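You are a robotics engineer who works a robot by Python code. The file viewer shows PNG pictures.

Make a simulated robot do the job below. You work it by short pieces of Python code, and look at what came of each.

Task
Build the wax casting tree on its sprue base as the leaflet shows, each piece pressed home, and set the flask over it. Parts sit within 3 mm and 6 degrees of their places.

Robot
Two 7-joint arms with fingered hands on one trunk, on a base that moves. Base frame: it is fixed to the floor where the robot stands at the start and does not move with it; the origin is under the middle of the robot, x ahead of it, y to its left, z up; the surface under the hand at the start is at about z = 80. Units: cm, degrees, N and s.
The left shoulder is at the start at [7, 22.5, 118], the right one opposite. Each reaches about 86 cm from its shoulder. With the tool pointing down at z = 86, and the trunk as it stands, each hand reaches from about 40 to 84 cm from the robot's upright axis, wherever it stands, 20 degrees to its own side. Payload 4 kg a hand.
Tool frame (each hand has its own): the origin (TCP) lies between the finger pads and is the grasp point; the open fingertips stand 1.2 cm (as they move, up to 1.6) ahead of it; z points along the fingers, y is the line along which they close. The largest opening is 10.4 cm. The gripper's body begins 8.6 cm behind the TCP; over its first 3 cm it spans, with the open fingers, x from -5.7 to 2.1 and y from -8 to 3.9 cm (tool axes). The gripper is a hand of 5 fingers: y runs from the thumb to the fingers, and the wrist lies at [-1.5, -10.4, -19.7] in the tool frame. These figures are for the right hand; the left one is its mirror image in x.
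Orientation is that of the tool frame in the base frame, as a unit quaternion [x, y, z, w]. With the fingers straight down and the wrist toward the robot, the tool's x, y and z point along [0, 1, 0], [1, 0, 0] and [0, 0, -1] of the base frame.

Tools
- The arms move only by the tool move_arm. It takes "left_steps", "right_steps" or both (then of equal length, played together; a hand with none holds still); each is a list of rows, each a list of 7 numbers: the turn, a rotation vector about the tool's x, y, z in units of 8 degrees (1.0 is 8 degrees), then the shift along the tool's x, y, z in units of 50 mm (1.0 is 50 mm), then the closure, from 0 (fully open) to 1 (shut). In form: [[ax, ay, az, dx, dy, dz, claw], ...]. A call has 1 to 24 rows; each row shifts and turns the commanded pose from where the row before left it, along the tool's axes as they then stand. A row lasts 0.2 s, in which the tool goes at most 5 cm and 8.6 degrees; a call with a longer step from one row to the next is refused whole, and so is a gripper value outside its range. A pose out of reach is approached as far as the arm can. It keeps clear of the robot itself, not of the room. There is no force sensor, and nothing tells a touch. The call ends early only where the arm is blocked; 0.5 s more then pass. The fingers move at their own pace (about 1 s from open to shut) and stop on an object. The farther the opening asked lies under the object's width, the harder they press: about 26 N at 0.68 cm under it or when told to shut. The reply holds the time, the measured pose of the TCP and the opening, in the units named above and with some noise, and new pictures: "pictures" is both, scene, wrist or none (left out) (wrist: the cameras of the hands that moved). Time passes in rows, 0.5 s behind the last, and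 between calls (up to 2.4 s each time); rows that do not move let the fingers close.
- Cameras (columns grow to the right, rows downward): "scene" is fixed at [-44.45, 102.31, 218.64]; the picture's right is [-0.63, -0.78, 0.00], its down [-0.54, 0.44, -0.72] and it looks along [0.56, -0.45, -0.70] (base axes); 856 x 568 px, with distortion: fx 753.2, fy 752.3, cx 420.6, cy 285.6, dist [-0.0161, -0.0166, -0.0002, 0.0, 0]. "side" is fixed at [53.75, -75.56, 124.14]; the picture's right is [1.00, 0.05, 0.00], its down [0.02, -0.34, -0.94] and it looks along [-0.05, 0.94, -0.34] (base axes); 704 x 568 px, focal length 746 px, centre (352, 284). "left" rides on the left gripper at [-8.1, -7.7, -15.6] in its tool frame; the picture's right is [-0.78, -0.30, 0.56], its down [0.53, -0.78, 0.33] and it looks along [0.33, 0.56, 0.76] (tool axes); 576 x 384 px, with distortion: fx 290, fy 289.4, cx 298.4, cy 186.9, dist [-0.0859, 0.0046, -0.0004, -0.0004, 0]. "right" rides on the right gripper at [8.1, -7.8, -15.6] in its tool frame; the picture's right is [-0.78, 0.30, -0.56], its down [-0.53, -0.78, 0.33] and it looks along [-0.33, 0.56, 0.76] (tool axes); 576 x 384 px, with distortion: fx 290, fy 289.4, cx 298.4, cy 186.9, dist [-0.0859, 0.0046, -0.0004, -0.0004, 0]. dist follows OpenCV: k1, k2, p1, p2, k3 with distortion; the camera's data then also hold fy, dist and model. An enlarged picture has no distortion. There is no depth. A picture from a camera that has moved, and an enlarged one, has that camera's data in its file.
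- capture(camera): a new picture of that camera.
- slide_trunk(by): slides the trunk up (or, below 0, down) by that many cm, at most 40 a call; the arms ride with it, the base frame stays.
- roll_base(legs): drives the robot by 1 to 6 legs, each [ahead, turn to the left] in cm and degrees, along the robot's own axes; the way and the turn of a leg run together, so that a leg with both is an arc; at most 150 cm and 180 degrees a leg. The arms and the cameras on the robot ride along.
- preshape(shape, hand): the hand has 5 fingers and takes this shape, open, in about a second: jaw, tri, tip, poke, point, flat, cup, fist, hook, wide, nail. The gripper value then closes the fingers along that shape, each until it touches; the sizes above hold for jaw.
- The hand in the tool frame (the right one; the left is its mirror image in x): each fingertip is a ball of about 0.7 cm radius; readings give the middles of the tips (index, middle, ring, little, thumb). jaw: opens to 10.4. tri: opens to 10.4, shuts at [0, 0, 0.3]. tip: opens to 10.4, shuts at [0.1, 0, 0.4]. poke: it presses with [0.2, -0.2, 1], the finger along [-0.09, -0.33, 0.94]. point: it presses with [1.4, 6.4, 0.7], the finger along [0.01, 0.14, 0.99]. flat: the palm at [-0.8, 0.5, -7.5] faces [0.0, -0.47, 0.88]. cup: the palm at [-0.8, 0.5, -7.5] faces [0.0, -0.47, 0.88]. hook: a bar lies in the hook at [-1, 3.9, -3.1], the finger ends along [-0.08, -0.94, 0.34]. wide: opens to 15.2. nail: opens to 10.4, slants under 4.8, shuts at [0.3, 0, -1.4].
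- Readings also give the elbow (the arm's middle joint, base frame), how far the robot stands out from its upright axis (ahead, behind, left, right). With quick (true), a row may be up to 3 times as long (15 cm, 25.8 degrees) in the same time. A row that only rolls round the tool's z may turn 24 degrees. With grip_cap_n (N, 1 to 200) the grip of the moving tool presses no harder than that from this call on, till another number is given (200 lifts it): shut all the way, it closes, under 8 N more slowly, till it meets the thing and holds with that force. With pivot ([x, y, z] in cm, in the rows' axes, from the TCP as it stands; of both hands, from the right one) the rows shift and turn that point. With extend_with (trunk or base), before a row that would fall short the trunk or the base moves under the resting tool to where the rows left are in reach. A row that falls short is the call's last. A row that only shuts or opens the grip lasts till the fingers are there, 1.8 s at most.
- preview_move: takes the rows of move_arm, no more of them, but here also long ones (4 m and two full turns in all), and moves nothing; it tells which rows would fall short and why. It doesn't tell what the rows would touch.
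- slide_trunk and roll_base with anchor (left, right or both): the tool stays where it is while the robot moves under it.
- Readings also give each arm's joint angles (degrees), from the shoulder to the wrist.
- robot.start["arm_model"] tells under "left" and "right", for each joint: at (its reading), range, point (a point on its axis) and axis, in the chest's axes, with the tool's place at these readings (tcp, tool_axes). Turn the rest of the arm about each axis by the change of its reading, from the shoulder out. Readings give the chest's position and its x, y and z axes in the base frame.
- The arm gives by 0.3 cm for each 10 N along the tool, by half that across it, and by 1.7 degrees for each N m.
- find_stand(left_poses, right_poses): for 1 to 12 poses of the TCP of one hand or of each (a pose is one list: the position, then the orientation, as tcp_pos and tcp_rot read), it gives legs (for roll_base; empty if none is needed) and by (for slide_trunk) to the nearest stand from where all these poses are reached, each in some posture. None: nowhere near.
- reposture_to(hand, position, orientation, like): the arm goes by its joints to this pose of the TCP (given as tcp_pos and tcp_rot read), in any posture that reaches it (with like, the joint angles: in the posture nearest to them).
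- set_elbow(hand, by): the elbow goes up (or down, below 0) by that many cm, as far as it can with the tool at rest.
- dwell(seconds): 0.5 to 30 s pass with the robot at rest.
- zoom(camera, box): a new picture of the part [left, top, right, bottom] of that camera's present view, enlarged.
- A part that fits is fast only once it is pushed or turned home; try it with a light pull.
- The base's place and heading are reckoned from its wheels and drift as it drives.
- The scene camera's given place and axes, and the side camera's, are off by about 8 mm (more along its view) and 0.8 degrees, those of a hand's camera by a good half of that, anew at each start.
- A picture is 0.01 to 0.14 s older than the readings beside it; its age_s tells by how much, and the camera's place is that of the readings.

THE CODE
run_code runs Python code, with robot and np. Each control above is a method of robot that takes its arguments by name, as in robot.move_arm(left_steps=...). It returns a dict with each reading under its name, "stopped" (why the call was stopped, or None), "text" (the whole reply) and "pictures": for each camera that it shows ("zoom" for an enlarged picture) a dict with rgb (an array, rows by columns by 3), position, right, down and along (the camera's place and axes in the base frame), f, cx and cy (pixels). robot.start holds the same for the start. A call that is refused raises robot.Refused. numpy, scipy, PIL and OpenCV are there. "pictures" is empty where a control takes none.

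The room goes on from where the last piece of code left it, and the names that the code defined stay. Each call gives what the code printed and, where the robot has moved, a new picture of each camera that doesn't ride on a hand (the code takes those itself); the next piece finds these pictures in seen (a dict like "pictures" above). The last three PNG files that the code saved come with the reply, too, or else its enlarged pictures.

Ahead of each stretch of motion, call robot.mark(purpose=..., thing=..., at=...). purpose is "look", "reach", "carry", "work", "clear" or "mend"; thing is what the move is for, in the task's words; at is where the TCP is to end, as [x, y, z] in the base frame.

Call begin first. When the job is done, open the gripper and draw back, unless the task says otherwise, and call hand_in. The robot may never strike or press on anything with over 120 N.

Request:
begin()

```text
The code runs in /workdir/runs/start0.
time_s: 0.0
left_tcp_pos: [42.38, 31.97, 104.13]
left_tcp_rot: [0.708, 0.707, 0.0, 0.001]
left_finger_gap: 10.38
left_shape: jaw
left_fingertips: [[-0.55, 5.76, 0.34], [1.07, 5.88, 0.4], [2.76, 5.99, -0.05], [4.32, 5.66, -1.96], [0.0, -5.9, 0.17]]
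left_joint angles: [25.7, 54.4, 4.5, 135.7, 58.7, -108.4, 35.5]
left_elbow: [17.18, 49.42, 101.52]
right_tcp_pos: [50.82, -2.77, 112.72]
right_tcp_rot: [0.707, 0.708, 0.0, 0.001]
right_finger_gap: 10.35
right_shape: jaw
right_fingertips: [[0.61, 5.78, 0.28], [-1.07, 5.88, 0.41], [-2.78, 5.86, -0.01], [-4.32, 5.73, -1.92], [0.03, -5.86, 0.18]]
right_joint angles: [94.3, 21.8, -68.0, 108.4, -117.0, 106.3, -103.3]
right_elbow: [38.24, -33.05, 121.31]
trunk travel left (down, up): [-67.5, 26.5]
robot x, y, heading: [0.01, -0.18, 0.2]
stands out: [58.4, 27.0, 57.6, 39.9]
chest position: [0.03, 0.13, 118.03]
chest axes: [[1.0, 0.0, -0.0002], [0.0, 1.0, -0.0001], [0.0002, 0.0001, 1.0]]
at 0 s; pictures: scene, side
```

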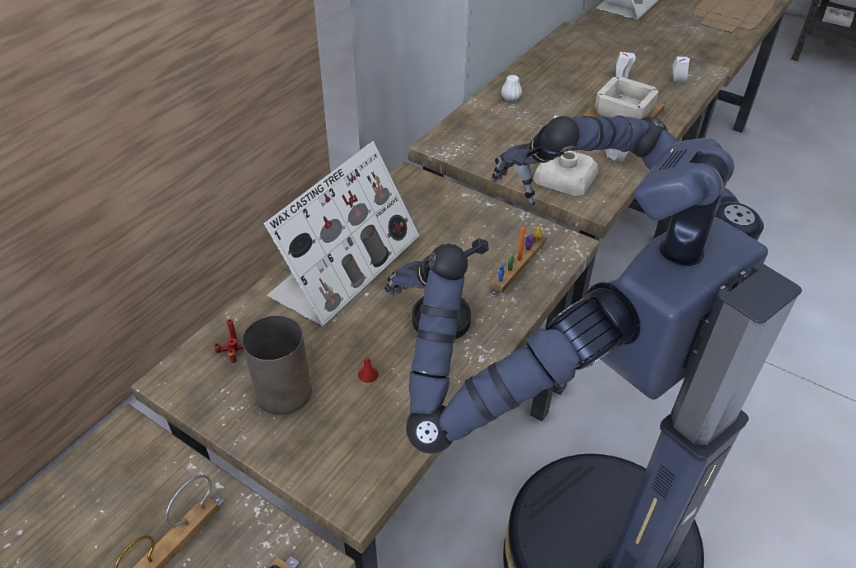

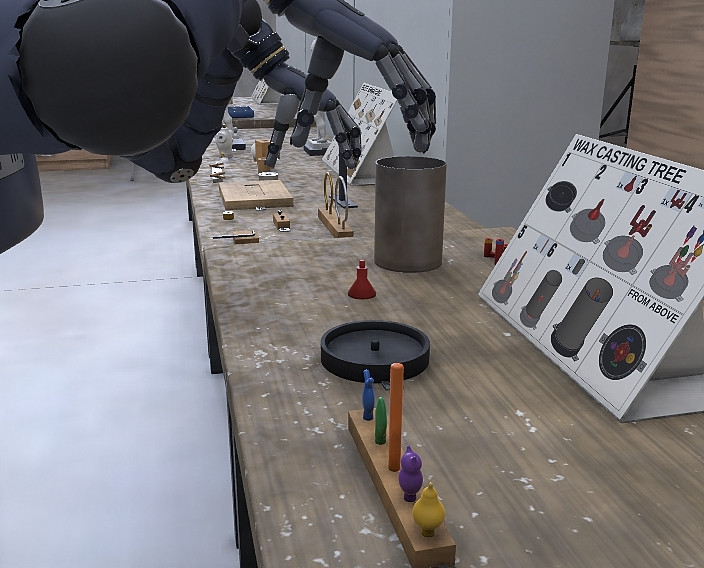

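```python
from PIL import Image
import os
print(robot.start.keys())
def save(p,name):
    Image.fromarray(np.asarray(p['rgb']).astype(np.uint8)).save(name)
def Z(cam,box,name):
    r=robot.zoom(camera=cam,box=box)
    p=r['pictures']['zoom']
    save(p,name)
    return p
z1=Z('scene',[255,135,435,325],'z1.png')
z2=Z('side',[470,125,704,425],'z2.png')
print(z1['rgb'].shape,{k:v for k,v in z1.items() if k!='rgb'})
print(robot.start['arm_model'])
```

```text
dict_keys(['stopped', 'text', 'time_s', 'left_tcp_pos', 'left_tcp_rot', 'left_finger_gap', 'left_shape', 'left_fingertips', 'left_joint angles', 'left_elbow', 'right_tcp_pos', 'right_tcp_rot', 'right_finger_gap', 'right_shape', 'right_fingertips', 'right_joint angles', 'right_elbow', 'trunk travel left (down, up)', 'robot x, y, heading', 'stands out', 'chest position', 'chest axes', 'pictures', 'arm_model'])
(569, 856, 3) {'position': array([-44.45, 102.31, 218.64]), 'right': array([-0.6315, -0.7754,  0.    ]), 'down': array([-0.5411,  0.4407, -0.7163]), 'along': array([ 0.5554, -0.4523, -0.6978]), 'f': 2248.8, 'cx': 654.0, 'cy': 450.6, 'age_s': 0.112}
{'left': {'at': [25.72, 54.44, 4.45, 135.75, 58.68, -108.41, 35.51], 'range': [[-66.0, 170.0], [-23.0, 147.0], [-147.0, 147.0], [2.0, 144.0], [-164.0, 164.0], [-115.0, 115.0], [-172.0, 172.0]], 'point': [[6.98, 15.49, 0.01], [6.98, 22.49, 0.01], [9.48, 30.54, -5.17], [17.05, 49.42, -16.29], [22.89, 45.16, -9.21], [31.88, 33.53, 5.9], [35.19, 33.53, 1.51]], 'axis': [[0.0, -1.0, -0.0001], [0.9008, -0.0001, 0.4342], [-0.2525, -0.8136, 0.5238], [0.4221, -0.5797, -0.697], [-0.4267, 0.5513, -0.7169], [-0.4639, -0.8139, -0.3497], [-0.6019, -0.0001, 0.7986]], 'slides': [False, False, False, False, False, False, False], 'tcp': [42.33, 32.04, -13.82], 'tool_axes': [[0.0001, 1.0, 0.0002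], [1.0, -0.0001, 0.0001], [0.0001, 0.0002, -1.0]]}, 'right': {'at': [94.26, 21.83, -67.98, 108.43, -116.99, 106.32, -103.29], 'range': [[-66.0, 170.0], [-23.0, 147.0], [-147.0, 147.0], [2.0, 144.0], [-164.0, 164.0], [-115.0, 115.0], [-172.0, 172.0]], 'point': [[6.98, -15.51, 0.01], [6.98, -22.51, 0.0], [16.14, -26.2, 0.69], [38.16, -33.06, 3.08], [40.19, -23.96, 7.01], [40.33, -4.27, 14.54], [43.64, -4.27, 10.15]], 'axis': [[0.0, -1.0, -0.0001], [0.0745, 0.0001, -0.9972], [0.9257, -0.3718, 0.0691], [-0.2081, -0.3481, 0.9141], [0.0069, 0.934, 0.3573], [-0.7771, 0.2299, -0.5859], [0.602, 0.0, -0.7985]], 'slides': [False, False, False, False, False, False, False], 'tcp': [50.78, -2.77, -5.18], 'tool_axes': [[0.0, 1.0, 0.0], [1.0, 0.0, 0.0002], [0.0002, 0.0, -1.0]]}}
at 0 s; pictures: z1.png, z2.png
```

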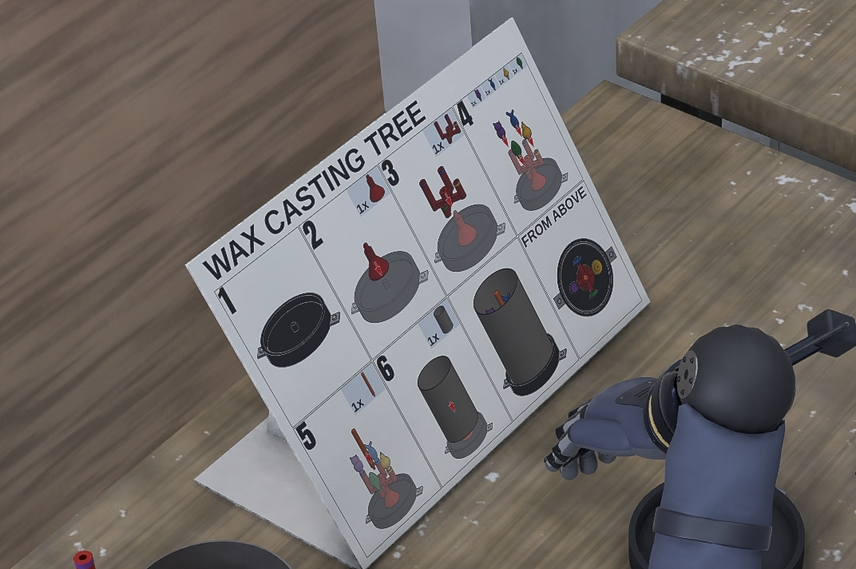

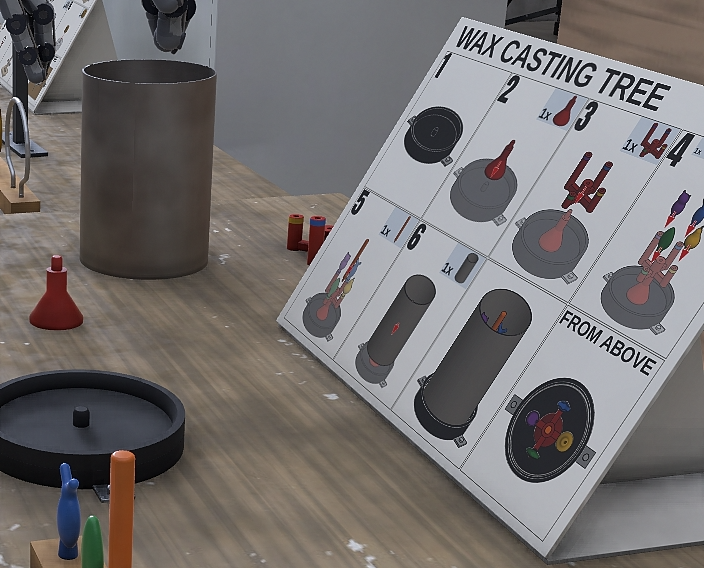

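```python
z1=Z('scene',[340,140,420,210],'z1.png')
z2=Z('scene',[360,195,430,260],'z2.png')
z3=Z('side',[585,280,690,400],'z3.png')
```

```text
at 0 s; pictures: z1.png, z2.png, z3.png
```

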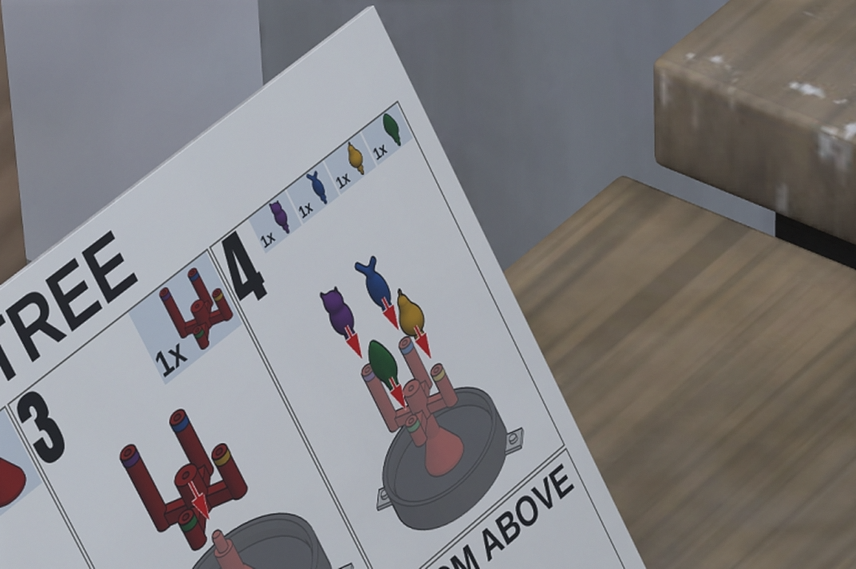

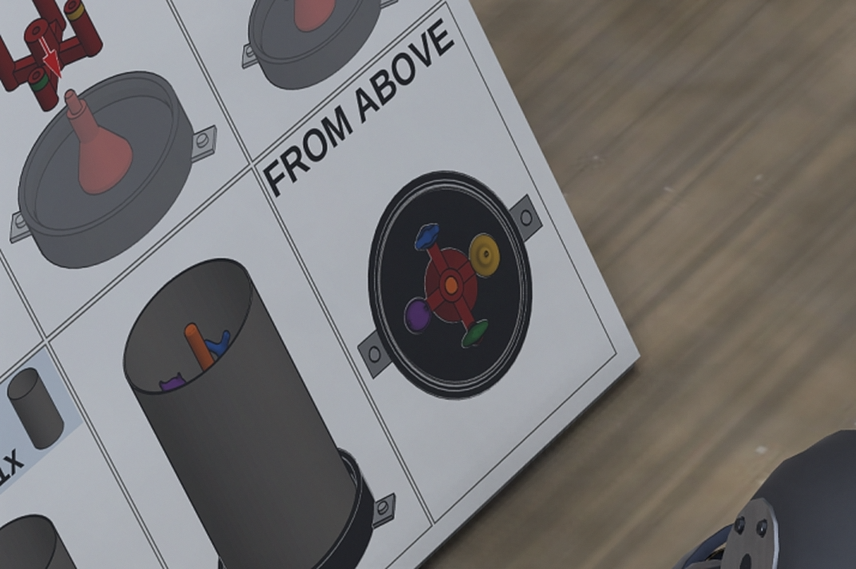

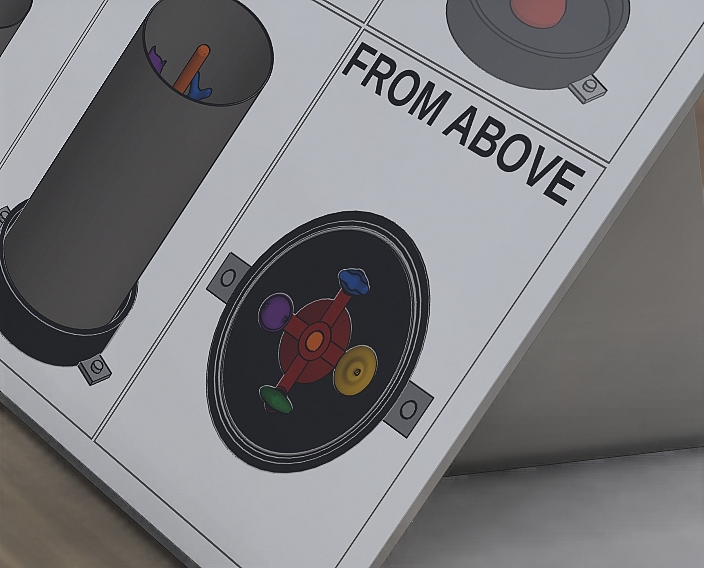

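```python
z1=Z('scene',[195,305,275,375],'z1.png')
pl=robot.capture(camera='left')['pictures']['left']; save(pl,'l.png')
pr=robot.capture(camera='right')['pictures']['right']; save(pr,'r.png')
print({k:v for k,v in pl.items() if k!='rgb'})
print({k:v for k,v in pr.items() if k!='rgb'})
```

```text
{'position': array([ 34.59,  23.95, 119.65]), 'right': array([-0.2961, -0.7762, -0.5567]), 'down': array([-0.7766,  0.5349, -0.3328]), 'along': array([ 0.5561,  0.3338, -0.7611]), 'f': 290.0, 'cx': 298.4, 'cy': 186.9, 'fy': 289.4, 'dist': array([-0.0859,  0.0046, -0.0004, -0.0004,  0.    ]), 'model': 'radial', 'age_s': 0.121}
{'position': array([ 43.08,   5.24, 128.49]), 'right': array([ 0.2964, -0.7762,  0.5565]), 'down': array([-0.7773, -0.5347, -0.3317]), 'along': array([ 0.5551, -0.3343, -0.7617]), 'f': 290.0, 'cx': 298.4, 'cy': 186.9, 'fy': 289.4, 'dist': array([-0.0859,  0.0046, -0.0004, -0.0004,  0.    ]), 'model': 'radial', 'age_s': 0.09}
at 0 s; pictures: z1.png, l.png, r.png
```

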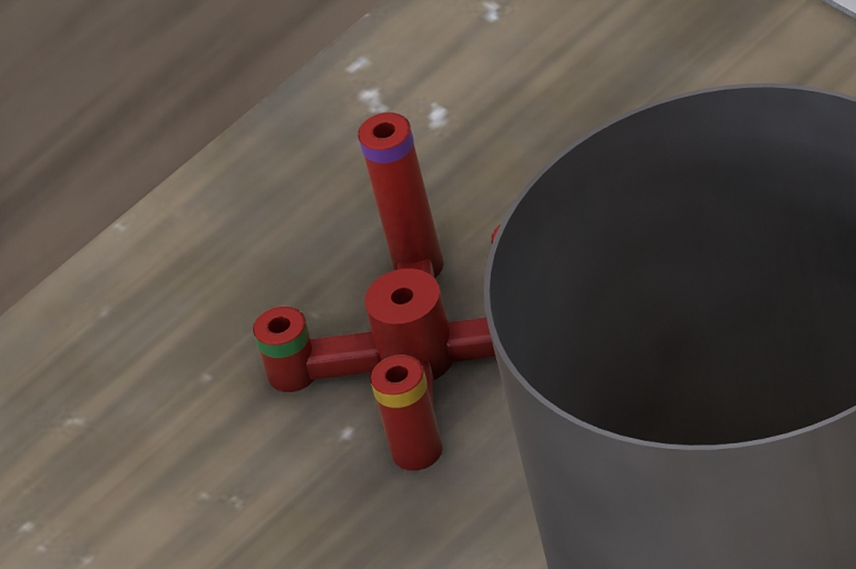

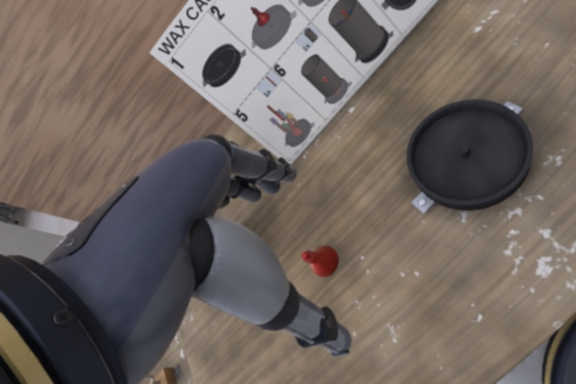

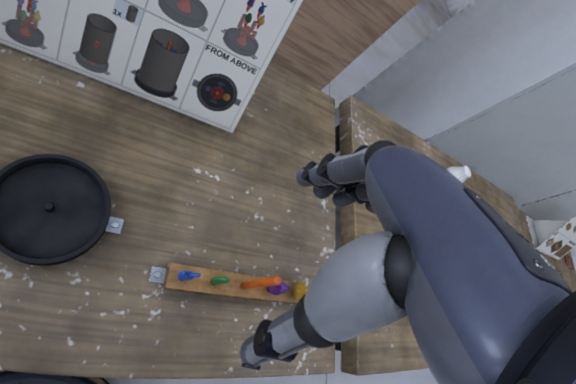

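```python
P={}
def Z(cam,box,name):
    r=robot.zoom(camera=cam,box=box)
    p=r['pictures']['zoom']
    save(p,name+'.png'); P[name]=p
    return p
Z('side',[320,350,480,568],'s_rack')
Z('scene',[475,215,560,305],'c_rack')
Z('right',[140,240,320,330],'r_rack')
```

```text
at 0 s; pictures: s_rack.png, c_rack.png, r_rack.png
```

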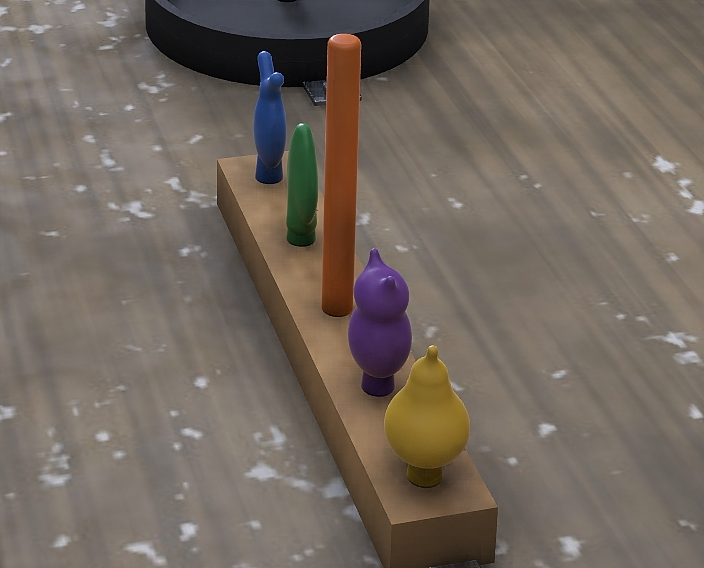

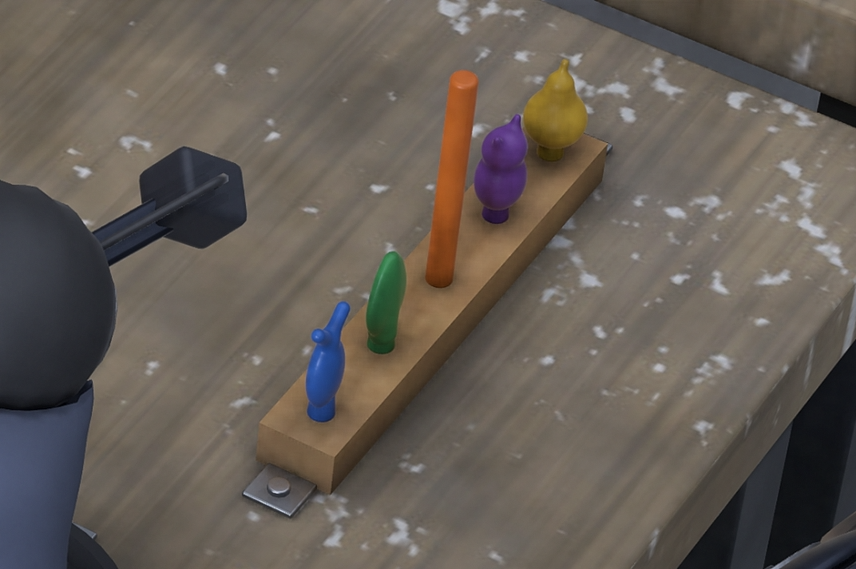

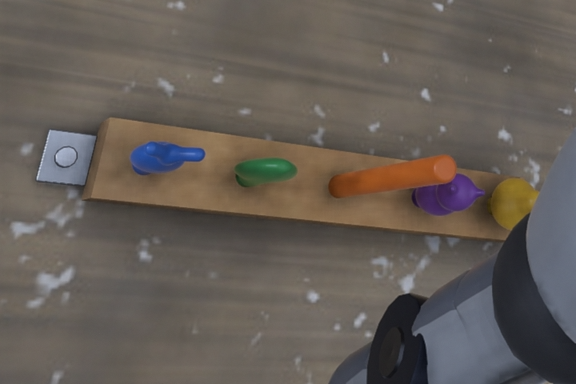

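```python
Z('side',[305,250,445,400],'s_base')
Z('left',[395,85,545,225],'l_base')
Z('right',[0,140,140,275],'r_base')
```

```text
at 0 s; pictures: s_base.png, l_base.png, r_base.png
```

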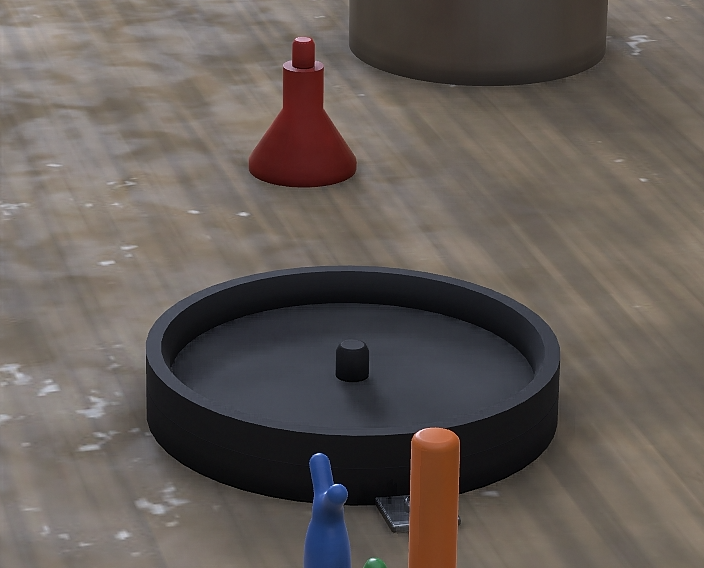

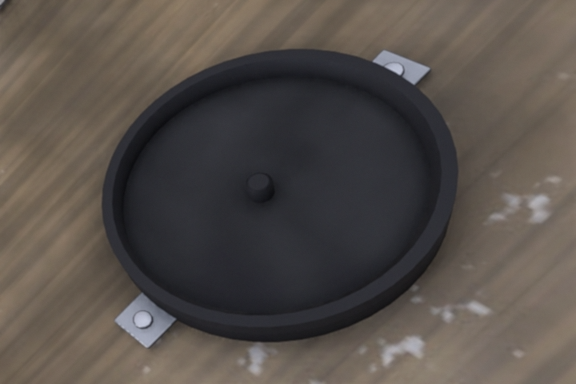

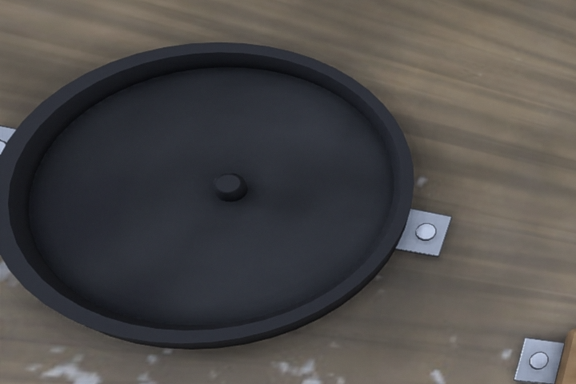

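```python
Z('left',[285,230,365,290],'l_cone')
Z('scene',[335,345,405,395],'c_cone')
Z('scene',[205,300,335,420],'c_flask')
```

```text
at 0 s; pictures: l_cone.png, c_cone.png, c_flask.png
```

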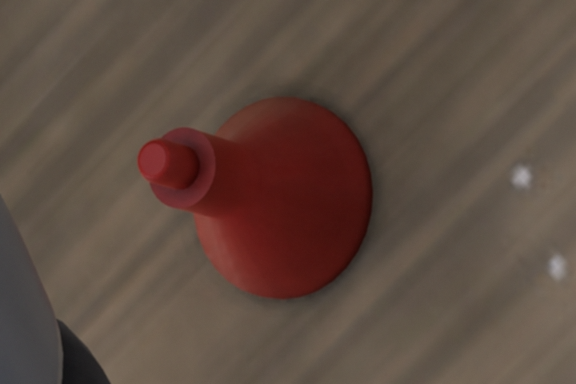

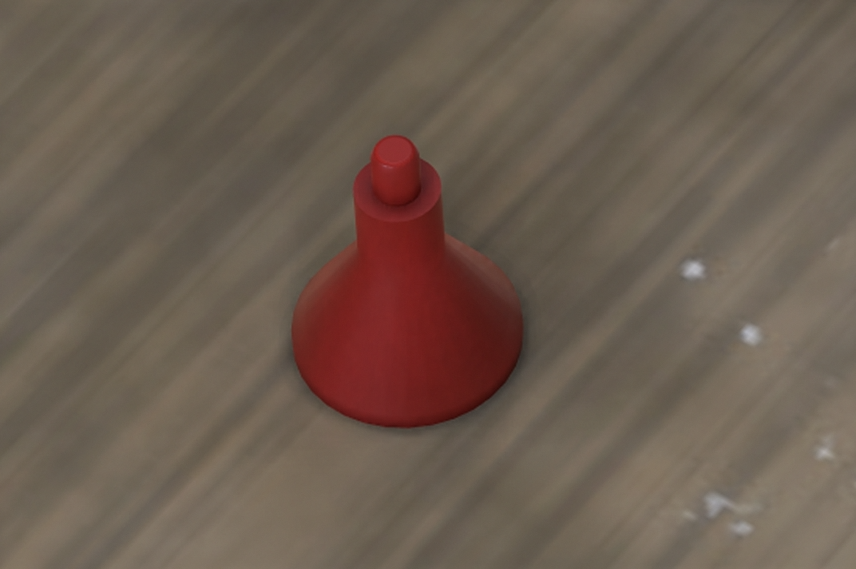

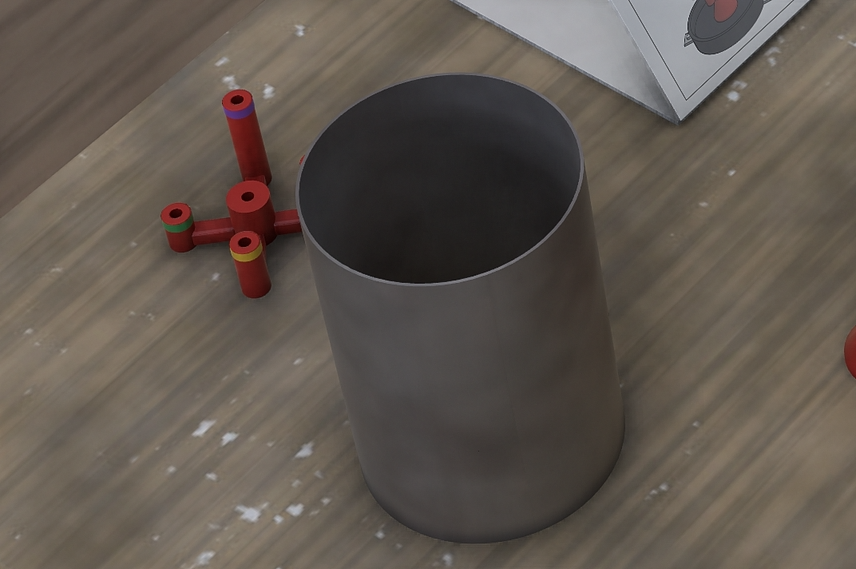

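```python
from scipy.spatial.transform import Rotation as Rot
from scipy.optimize import least_squares
import cv2
np.set_printoptions(precision=3,suppress=True,linewidth=150)
def ray(p,u,v):
    x=(u-p['cx'])/p['f']; y=(v-p['cy'])/p.get('fy',p['f'])
    if 'dist' in p and p['dist'] is not None:
        K=np.array([[p['f'],0,p['cx']],[0,p.get('fy',p['f']),p['cy']],[0,0,1]])
        x,y=cv2.undistortPoints(np.array([[[u,v]]],float),K,np.array(p['dist'],float))[0,0]
    d=np.array(p['right'])*x+np.array(p['down'])*y+np.array(p['along'])
    return np.array(p['position'],float),d/np.linalg.norm(d)
def proj(p,X):
    X=np.atleast_2d(X)-np.array(p['position'])
    x=X@np.array(p['right']);y=X@np.array(p['down']);z=X@np.array(p['along'])
    x=x/z;y=y/z
    if 'dist' in p and p['dist'] is not None:
        k1,k2,p1,p2,k3=p['dist'];r2=x*x+y*y;c=1+k1*r2+k2*r2*r2+k3*r2**3
        x,y=x*c+2*p1*x*y+p2*(r2+2*x*x),y*c+p1*(r2+2*y*y)+2*p2*x*y
    return np.stack([x*p['f']+p['cx'],y*p.get('fy',p['f'])+p['cy']],1)
def onz(p,u,v,z):
    o,d=ray(p,u,v); return o+d*(z-o[2])/d[2]
def tri(obs):
    A=np.zeros((3,3));b=np.zeros(3);rs=[]
    for p,u,v in obs:
        if isinstance(p,str):p=P[p]
        o,d=ray(p,u,v);M=np.eye(3)-np.outer(d,d);A+=M;b+=M@o;rs.append((o,M))
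    X=np.linalg.solve(A,b)
    return X,np.array([np.linalg.norm(M@(X-o)) for o,M in rs])
print('peg top',tri([('s_base',352,344),('l_base',259,183),('r_base',228,183)]))
print('peg top lr',tri([('l_base',259,183),('r_base',228,183)]))
print('screw R',tri([('l_base',394,69),('r_base',426,231)]))
print('cone top',tri([('s_base',303,39),('l_cone',154,160),('c_cone',394,150)]))
print('rod top',tri([('s_rack',344,39),('c_rack',464,78),('r_rack',446,168)]))
print('rack screw',tri([('c_rack',279,485),('r_rack',65,156)]))
print('rack corner',tri([('s_rack',218,160),('c_rack',335,458),('r_rack',84,198)]))
print('pear top',tri([('s_rack',433,348),('c_rack',565,62)]))
print('leaf top',tri([('s_rack',303,126),('c_rack',394,255),('r_rack',294,169)]))
for n,(u,v) in dict(hub=(248,196),gr=(176,213),ye=(245,243),pu=(237,100)).items():
    print(n,[onz(P['c_flask'],u,v,z) for z in (82,84,87)])
print(onz(P['c_flask'],441,178,97))
```

```text
peg top (array([51.644, 17.233, 82.456]), array([0.456, 0.298, 0.617]))
peg top lr (array([50.938, 17.182, 84.016]), array([0.129, 0.129]))
screw R (array([53.366,  9.337, 81.939]), array([0.134, 0.134]))
cone top (array([49.413, 41.355, 86.275]), array([0.277, 0.474, 0.602]))
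rod top (array([ 54.503, -12.544,  93.512]), array([0.238, 0.522, 0.613]))
rack screw (array([49.851,  0.929, 82.752]), array([0.27, 0.27]))
rack corner (array([49.221, -1.393, 82.416]), array([0.504, 0.702, 0.881]))
pear top (array([ 57.726, -22.645,  87.543]), array([0.146, 0.146]))
leaf top (array([53.039, -8.003, 87.508]), array([0.254, 0.469, 0.596]))
hub [array([78.109, 61.368, 82.   ]), array([76.315, 61.967, 84.   ]), array([73.625, 62.866, 87.   ])]
gr [array([79.401, 64.78 , 82.   ]), array([77.588, 65.329, 84.   ]), array([74.869, 66.153, 87.   ])]
ye [array([75.393, 63.042, 82.   ]), array([73.639, 63.617, 84.   ]), array([71.008, 64.479, 87.   ])]
pu [array([84.444, 58.511, 82.   ]), array([82.557, 59.152, 84.   ]), array([79.727, 60.113, 87.   ])]
[60.05 58.47 97.  ]
at 0 s; pictures: none, as the robot has not moved
```

```python
Z('right',[170,45,266,135],'r_above')
Z('right',[205,0,301,64],'r_step4')
Z('side',[640,190,704,310],'s_step4')
print(P['r_above']['f'],P['r_step4']['f'],P['s_step4']['f'])
```

```text
1163.4 1559.8 3529.0
at 0 s; pictures: r_above.png, r_step4.png, s_step4.png
```

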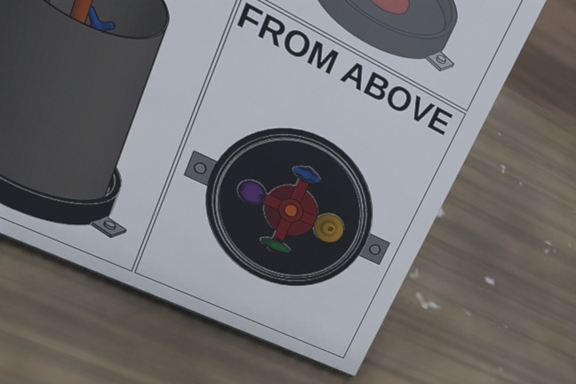

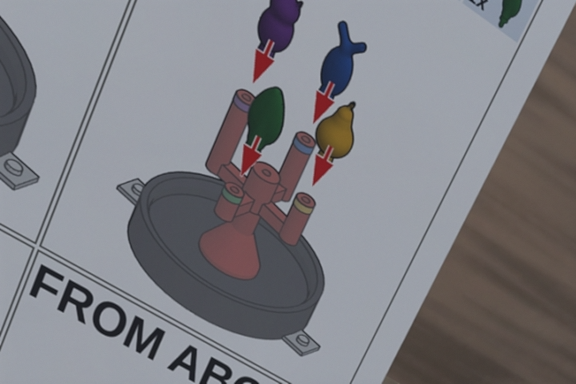

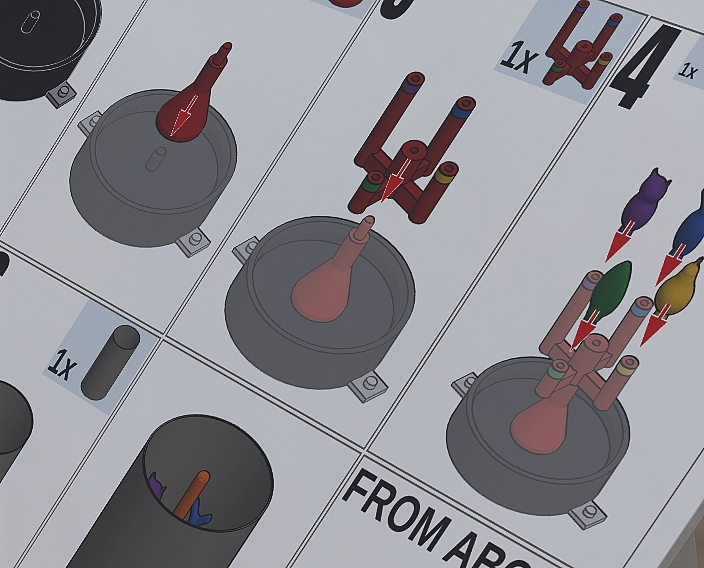

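```python
Z('side',[590,320,655,385],'s_above')
Z('right',[192,70,242,114],'r_above2')
Z('side',[585,280,690,400],'s_above0')
Z('scene',[380,208,416,248],'c_above')
def warp_between(pa,pb_pts):
    return pb_pts
# panel corners in s_above0
src=np.float32([[360,30],[606,166],[400,608],[96,441]])
# use r_above for corners
src=np.float32([[241,-2],[465,113],[344,357],[137,272]])
W,H=700,900
Hm=cv2.getPerspectiveTransform(src,np.float32([[0,0],[W,0],[W,H],[0,H]]))
def Kmat(p): return np.array([[p['f'],0,p['cx']],[0,p['f'],p['cy']],[0,0,1]])
def Rm(p): return np.array([p['right'],p['down'],p['along']])
a=P['r_above'];b=P['r_above2']
Hab=Kmat(a)@Rm(a)@Rm(b).T@np.linalg.inv(Kmat(b))
S=np.array([[2,0,-350],[0,2,-550],[0,0,1.]])
im=cv2.warpPerspective(b['rgb'],S@Hm@Hab,(700,700),flags=cv2.INTER_CUBIC)
im0=cv2.warpPerspective(a['rgb'],Hm,(W,H),flags=cv2.INTER_CUBIC)
Image.fromarray(im0).save('o0.png')
Image.fromarray(np.clip(im*1.8,0,255).astype(np.uint8)).save('o1.png')
s=P['s_above']['rgb']; Image.fromarray(np.clip(cv2.resize(s,None,fx=2,fy=2,interpolation=cv2.INTER_CUBIC)[250:900,380:1030]*1.8,0,255).astype(np.uint8)).save('o2.png')
```

```text
at 0 s; pictures: o0.png, o1.png, o2.png
```

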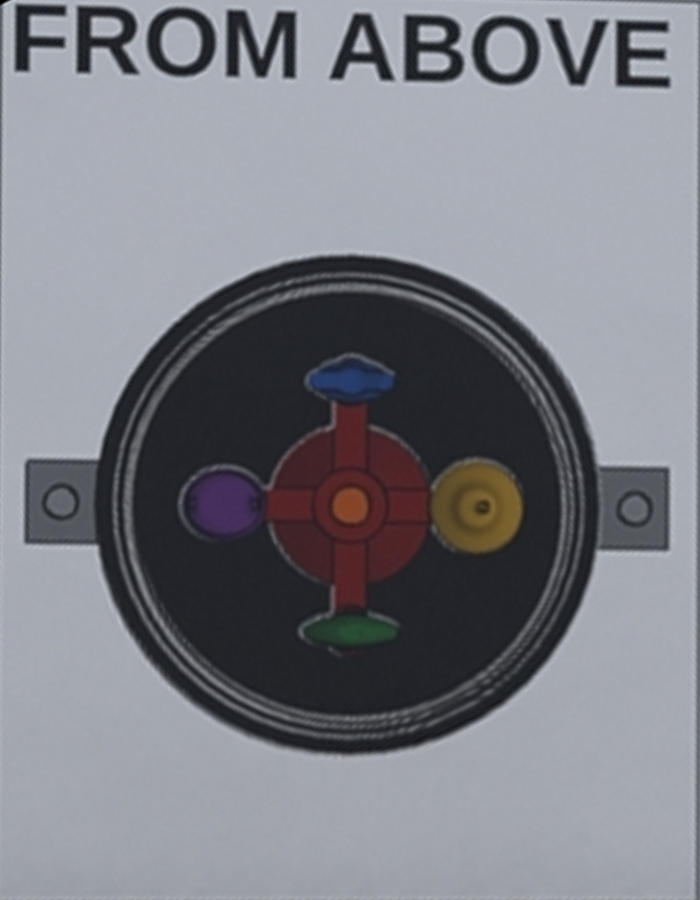

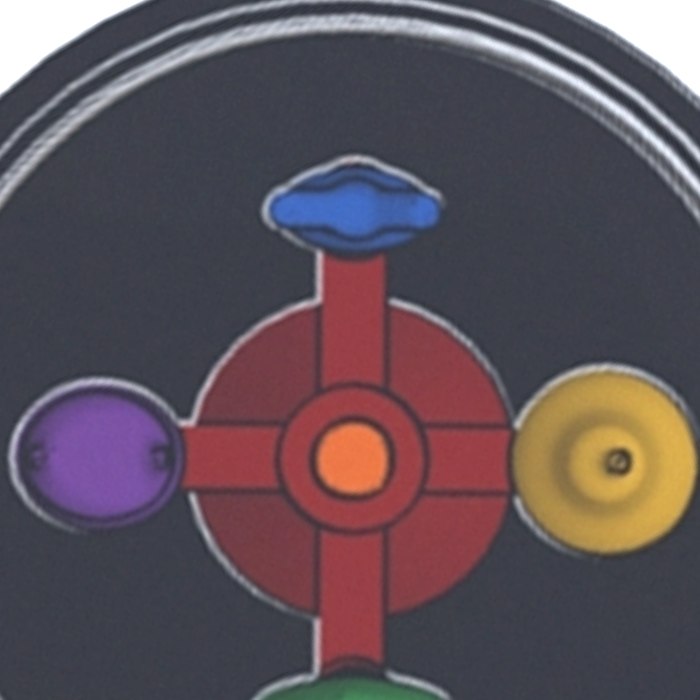

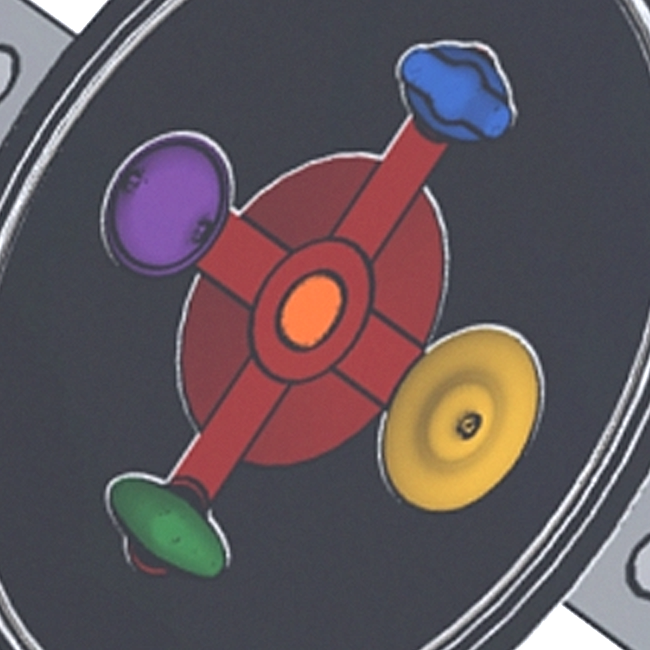

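```python
import time,pickle
SIZE={'scene':(856,568),'side':(704,568),'left':(576,384),'right':(576,384)}
def zoomq(cam,box):
    r=robot.zoom(camera=cam,box=[int(round(b)) for b in box])
    p=r['pictures']['zoom']; p['cam']=cam
    for h in ('left','right'):
        p[h+'_tcp']=(np.array(r[h+'_tcp_pos']),np.array(r[h+'_tcp_rot'])) if h+'_tcp_pos' in r else None
    return p,r
t=time.time()
p,r=zoomq('left',[0,0,576,384]); print(time.time()-t, r.keys(), p['f'],p['cx'],p['cy'])
print(r['text'])
p,r=zoomq('left',[0,0,576,384]); print(p['position'],p['along'])
for i in range(4):
    r=robot.capture(camera='left'); print(r.get('left_tcp_pos'),r.get('left_tcp_rot'),r['pictures']['left']['position'],r['pictures']['left']['along'])
```

```text
0.9959261417388916 dict_keys(['stopped', 'text', '0.84 times; it has an f, cx and cy of its own', 'pictures']) 242.8 300.5 185.6
0.84 times; it has an f, cx and cy of its own
[ 34.59  23.95 119.65] [ 0.556  0.334 -0.761]
None None [ 34.59  23.95 119.65] [ 0.556  0.334 -0.761]
None None [ 34.59  23.95 119.65] [ 0.556  0.334 -0.761]
None None [ 34.59  23.95 119.65] [ 0.556  0.334 -0.761]
None None [ 34.59  23.95 119.65] [ 0.556  0.334 -0.761]
at 0 s; pictures: 026_zoom.png, 027_zoom.png
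```

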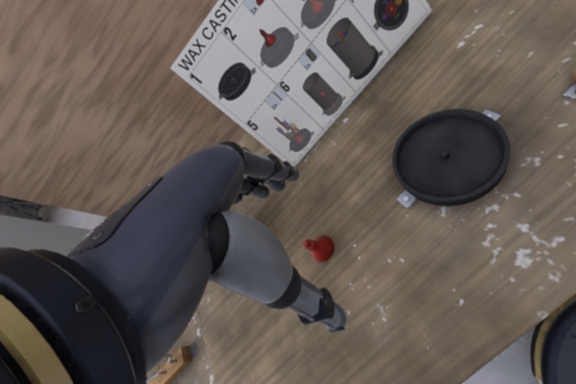

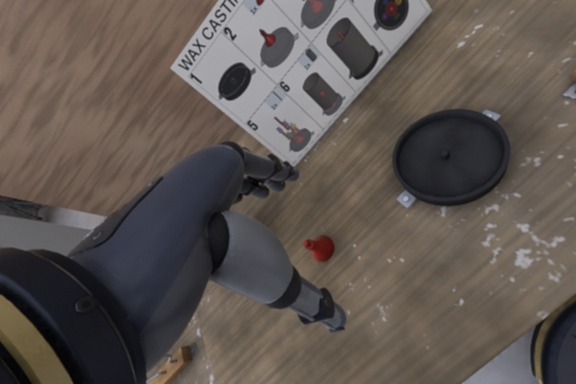

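```python
def tiles(cam,box,mag):
    W,H=SIZE[cam]; w,h=W/mag,H/mag
    l,t,r,b=box
    nx=max(1,int(np.ceil((r-l)/(w*0.95))));ny=max(1,int(np.ceil((b-t)/(h*0.95))))
    xs=np.linspace(l,max(l,r-w),nx);ys=np.linspace(t,max(t,b-h),ny)
    out=[]
    for y in ys:
        for x in xs:
            p,_=zoomq(cam,[max(0,x),max(0,y),min(W,x+w),min(H,y+h)]); out.append(p)
    return out
T0={}
T0['scene']=tiles('scene',[130,150,610,545],4)
T0['side']=tiles('side',[190,200,704,568],3)
T0['left']=tiles('left',[150,0,576,384],2.5)
T0['right']=tiles('right',[0,60,360,384],2.5)
print({k:len(v) for k,v in T0.items()})
def ortho(ts,z,x0=30,x1=92,y0=-32,y1=80,res=0.05):
    # image: rows = x descending, cols = y descending
    xs=np.arange(x1,x0,-res);ys=np.arange(y1,y0,-res)
    X,Y=np.meshgrid(xs,ys,indexing='ij')
    pts=np.stack([X.ravel(),Y.ravel(),np.full(X.size,z)],1)
    out=np.zeros(X.shape+(3,),np.uint8);best=np.zeros(X.shape)
    for p in ts:
        uv=proj(p,pts).reshape(X.shape+(2,)).astype(np.float32)
        H,W=p['rgb'].shape[:2]
        m=np.minimum(np.minimum(uv[...,0],W-1-uv[...,0]),np.minimum(uv[...,1],H-1-uv[...,1]))
        m[((pts-p['position'])@p['along']).reshape(X.shape)<=0]=-1
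        im=cv2.remap(p['rgb'],uv[...,0],uv[...,1],cv2.INTER_LINEAR)
        k=m>best; out[k]=im[k];best[k]=m[k]
    return out,best>0
O={c:ortho(T0[c],80.5) for c in T0}
for c in O: Image.fromarray(O[c][0]).save('/tmp/o_%s.png'%c)
im=np.concatenate([np.concatenate([O['scene'][0],O['side'][0]],1),np.concatenate([O['left'][0],O['right'][0]],1)],0)
Image.fromarray(cv2.resize(im,None,fx=0.4,fy=0.4,interpolation=cv2.INTER_AREA)).save('o0.png')
```

```text
{'scene': 9, 'side': 9, 'left': 6, 'right': 6}
at 0 s; pictures: o0.png
```

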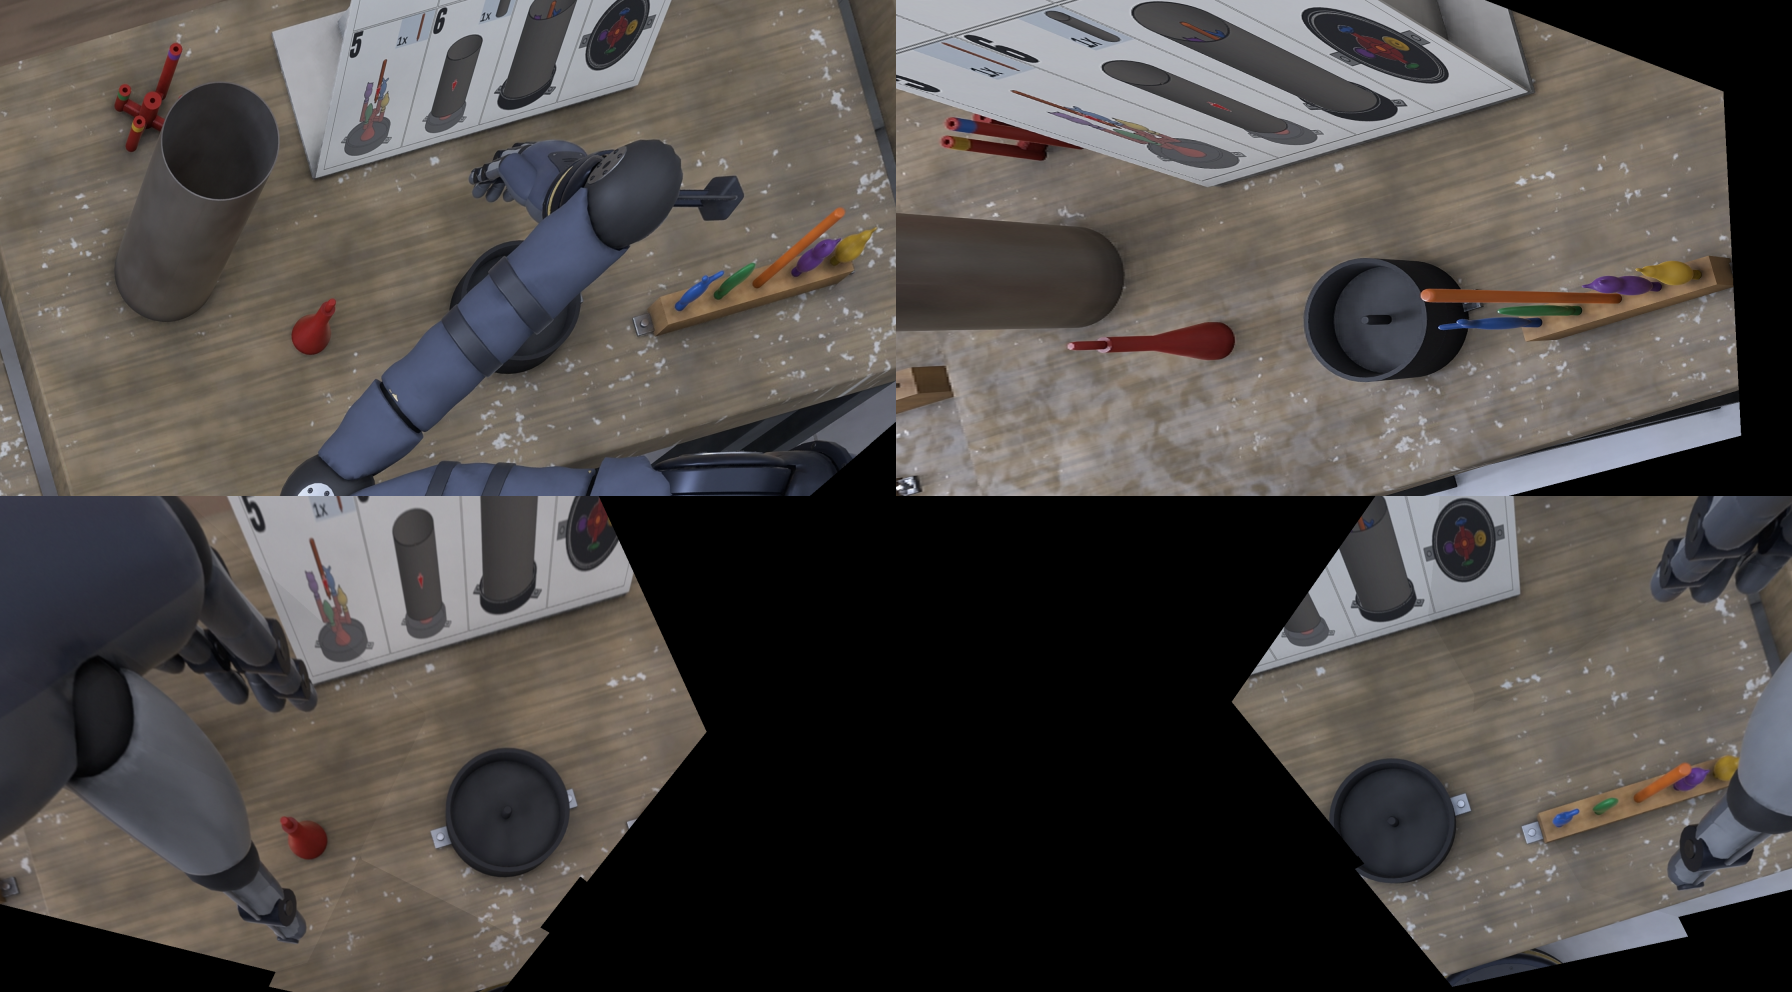

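```python
from scipy import ndimage as ndi
G=dict(x0=30,x1=92,y0=-32,y1=80,res=0.05)
def feat(im):
    f=im.astype(np.float32)
    g=f[...,2]  # blue channel: specks are bright against wood
    g=cv2.GaussianBlur(g,(0,0),1.5)
    bg=cv2.GaussianBlur(g,(0,0),14)
    return (g-bg)/(bg+10)
def woodmask(im,ok):
    f=cv2.GaussianBlur(im.astype(np.float32),(0,0),6)
    r,g,b=f[...,0],f[...,1],f[...,2]
    w=(r>b*0.98)&(r>75)&(r<g*1.3)&(g>b*0.93)&(r<190)&ok
    return w
def specks(im,ok,thr=0.13):
    F=feat(im);m=woodmask(im,ok)
    m=ndi.binary_closing(m,iterations=8)&ok
    m=ndi.binary_erosion(m,iterations=22)
    E=cv2.GaussianBlur(np.maximum(F,0)**2,(0,0),4)
    mx=(E==ndi.maximum_filter(E,35))&m&(ndi.maximum_filter(F,9)>thr)
    return np.argwhere(mx),F,m
def ncc(Fa,Fb,rc,guess=(0,0),h=22,s=45):
    r,c=rc;gr,gc=int(round(r+guess[0])),int(round(c+guess[1]))
    if min(r-h,c-h,gr-h-s,gc-h-s)<0 or r+h>=Fa.shape[0] or c+h>=Fa.shape[1] or gr+h+s>=Fb.shape[0] or gc+h+s>=Fb.shape[1]: return None
    R=cv2.matchTemplate(Fb[gr-h-s:gr+h+s+1,gc-h-s:gc+h+s+1],Fa[r-h:r+h+1,c-h:c+h+1],cv2.TM_CCOEFF_NORMED)
    i,j=np.unravel_index(R.argmax(),R.shape)
    if i in(0,2*s) or j in (0,2*s):return None
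    di=0.5*(R[i-1,j]-R[i+1,j])/(R[i-1,j]-2*R[i,j]+R[i+1,j]);dj=0.5*(R[i,j-1]-R[i,j+1])/(R[i,j-1]-2*R[i,j]+R[i,j+1])
    return np.array([gr+i-s+di,gc+j-s+dj]),R[i,j]
SP={c:specks(*O[c]) for c in O}
print({c:len(SP[c][0]) for c in SP})
import matplotlib; matplotlib.use('Agg'); import matplotlib.pyplot as plt
pairs=[('left','scene'),('right','scene'),('left','right'),('left','side'),('right','side'),('scene','side')]
fig,ax=plt.subplots(3,2,figsize=(16,13))
MM={}
for (a,b),A in zip(pairs,ax.ravel()):
    L=[]
    for rc in SP[a][0]:
        m=ncc(SP[a][1],SP[b][1],rc)
        if m and m[1]>0.72 and SP[b][2][int(m[0][0]),int(m[0][1])]: L.append((*rc,*m[0],m[1]))
    L=np.array(L);MM[a,b]=L
    A.imshow(O[a][0]);A.set_title(a+b+str(len(L)))
    if len(L):A.quiver(L[:,1],L[:,0],L[:,3]-L[:,1],L[:,2]-L[:,0],color='lime',angles='xy',scale_units='xy',scale=0.3,width=0.002)
plt.tight_layout();plt.savefig('o0.png',dpi=90);plt.close()
```

```text
{'scene': 202, 'side': 159, 'left': 73, 'right': 96}
Traceback (most recent call last):
  File "code12", line 32, in <module>
    import matplotlib; matplotlib.use('Agg'); import matplotlib.pyplot as plt
    ^^^^^^^^^^^^^^^^^
ModuleNotFoundError: No module named 'matplotlib'
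at 0 s; pictures: none, as the robot has not moved
```

```python
pairs=[('left','scene'),('right','scene'),('left','right'),('left','side'),('right','side'),('scene','side')]
MM={};ims=[]
for (a,b) in pairs:
    L=[]
    for rc in SP[a][0]:
        m=ncc(SP[a][1],SP[b][1],rc)
        if m and m[1]>0.72 and SP[b][2][int(m[0][0]),int(m[0][1])]: L.append((*rc,*m[0],m[1]))
    L=np.array(L);MM[a,b]=L
    im=O[a][0].copy()
    for l in L: 
        cv2.circle(im,(int(l[1]),int(l[0])),8,(255,0,0),3)
        cv2.line(im,(int(l[1]),int(l[0])),(int(l[1]+3*(l[3]-l[1])),int(l[0]+3*(l[2]-l[0]))),(0,255,0),4)
    ims.append(cv2.resize(im,None,fx=0.33,fy=0.33,interpolation=cv2.INTER_AREA));print(a,b,len(L))
Image.fromarray(np.concatenate([np.concatenate(ims[i:i+2],1) for i in (0,2,4)],0)).save('o0.png')
```

```text
left scene 33
right scene 66
left right 21
left side 41
right side 62
scene side 85
at 0 s; pictures: o0.png
```

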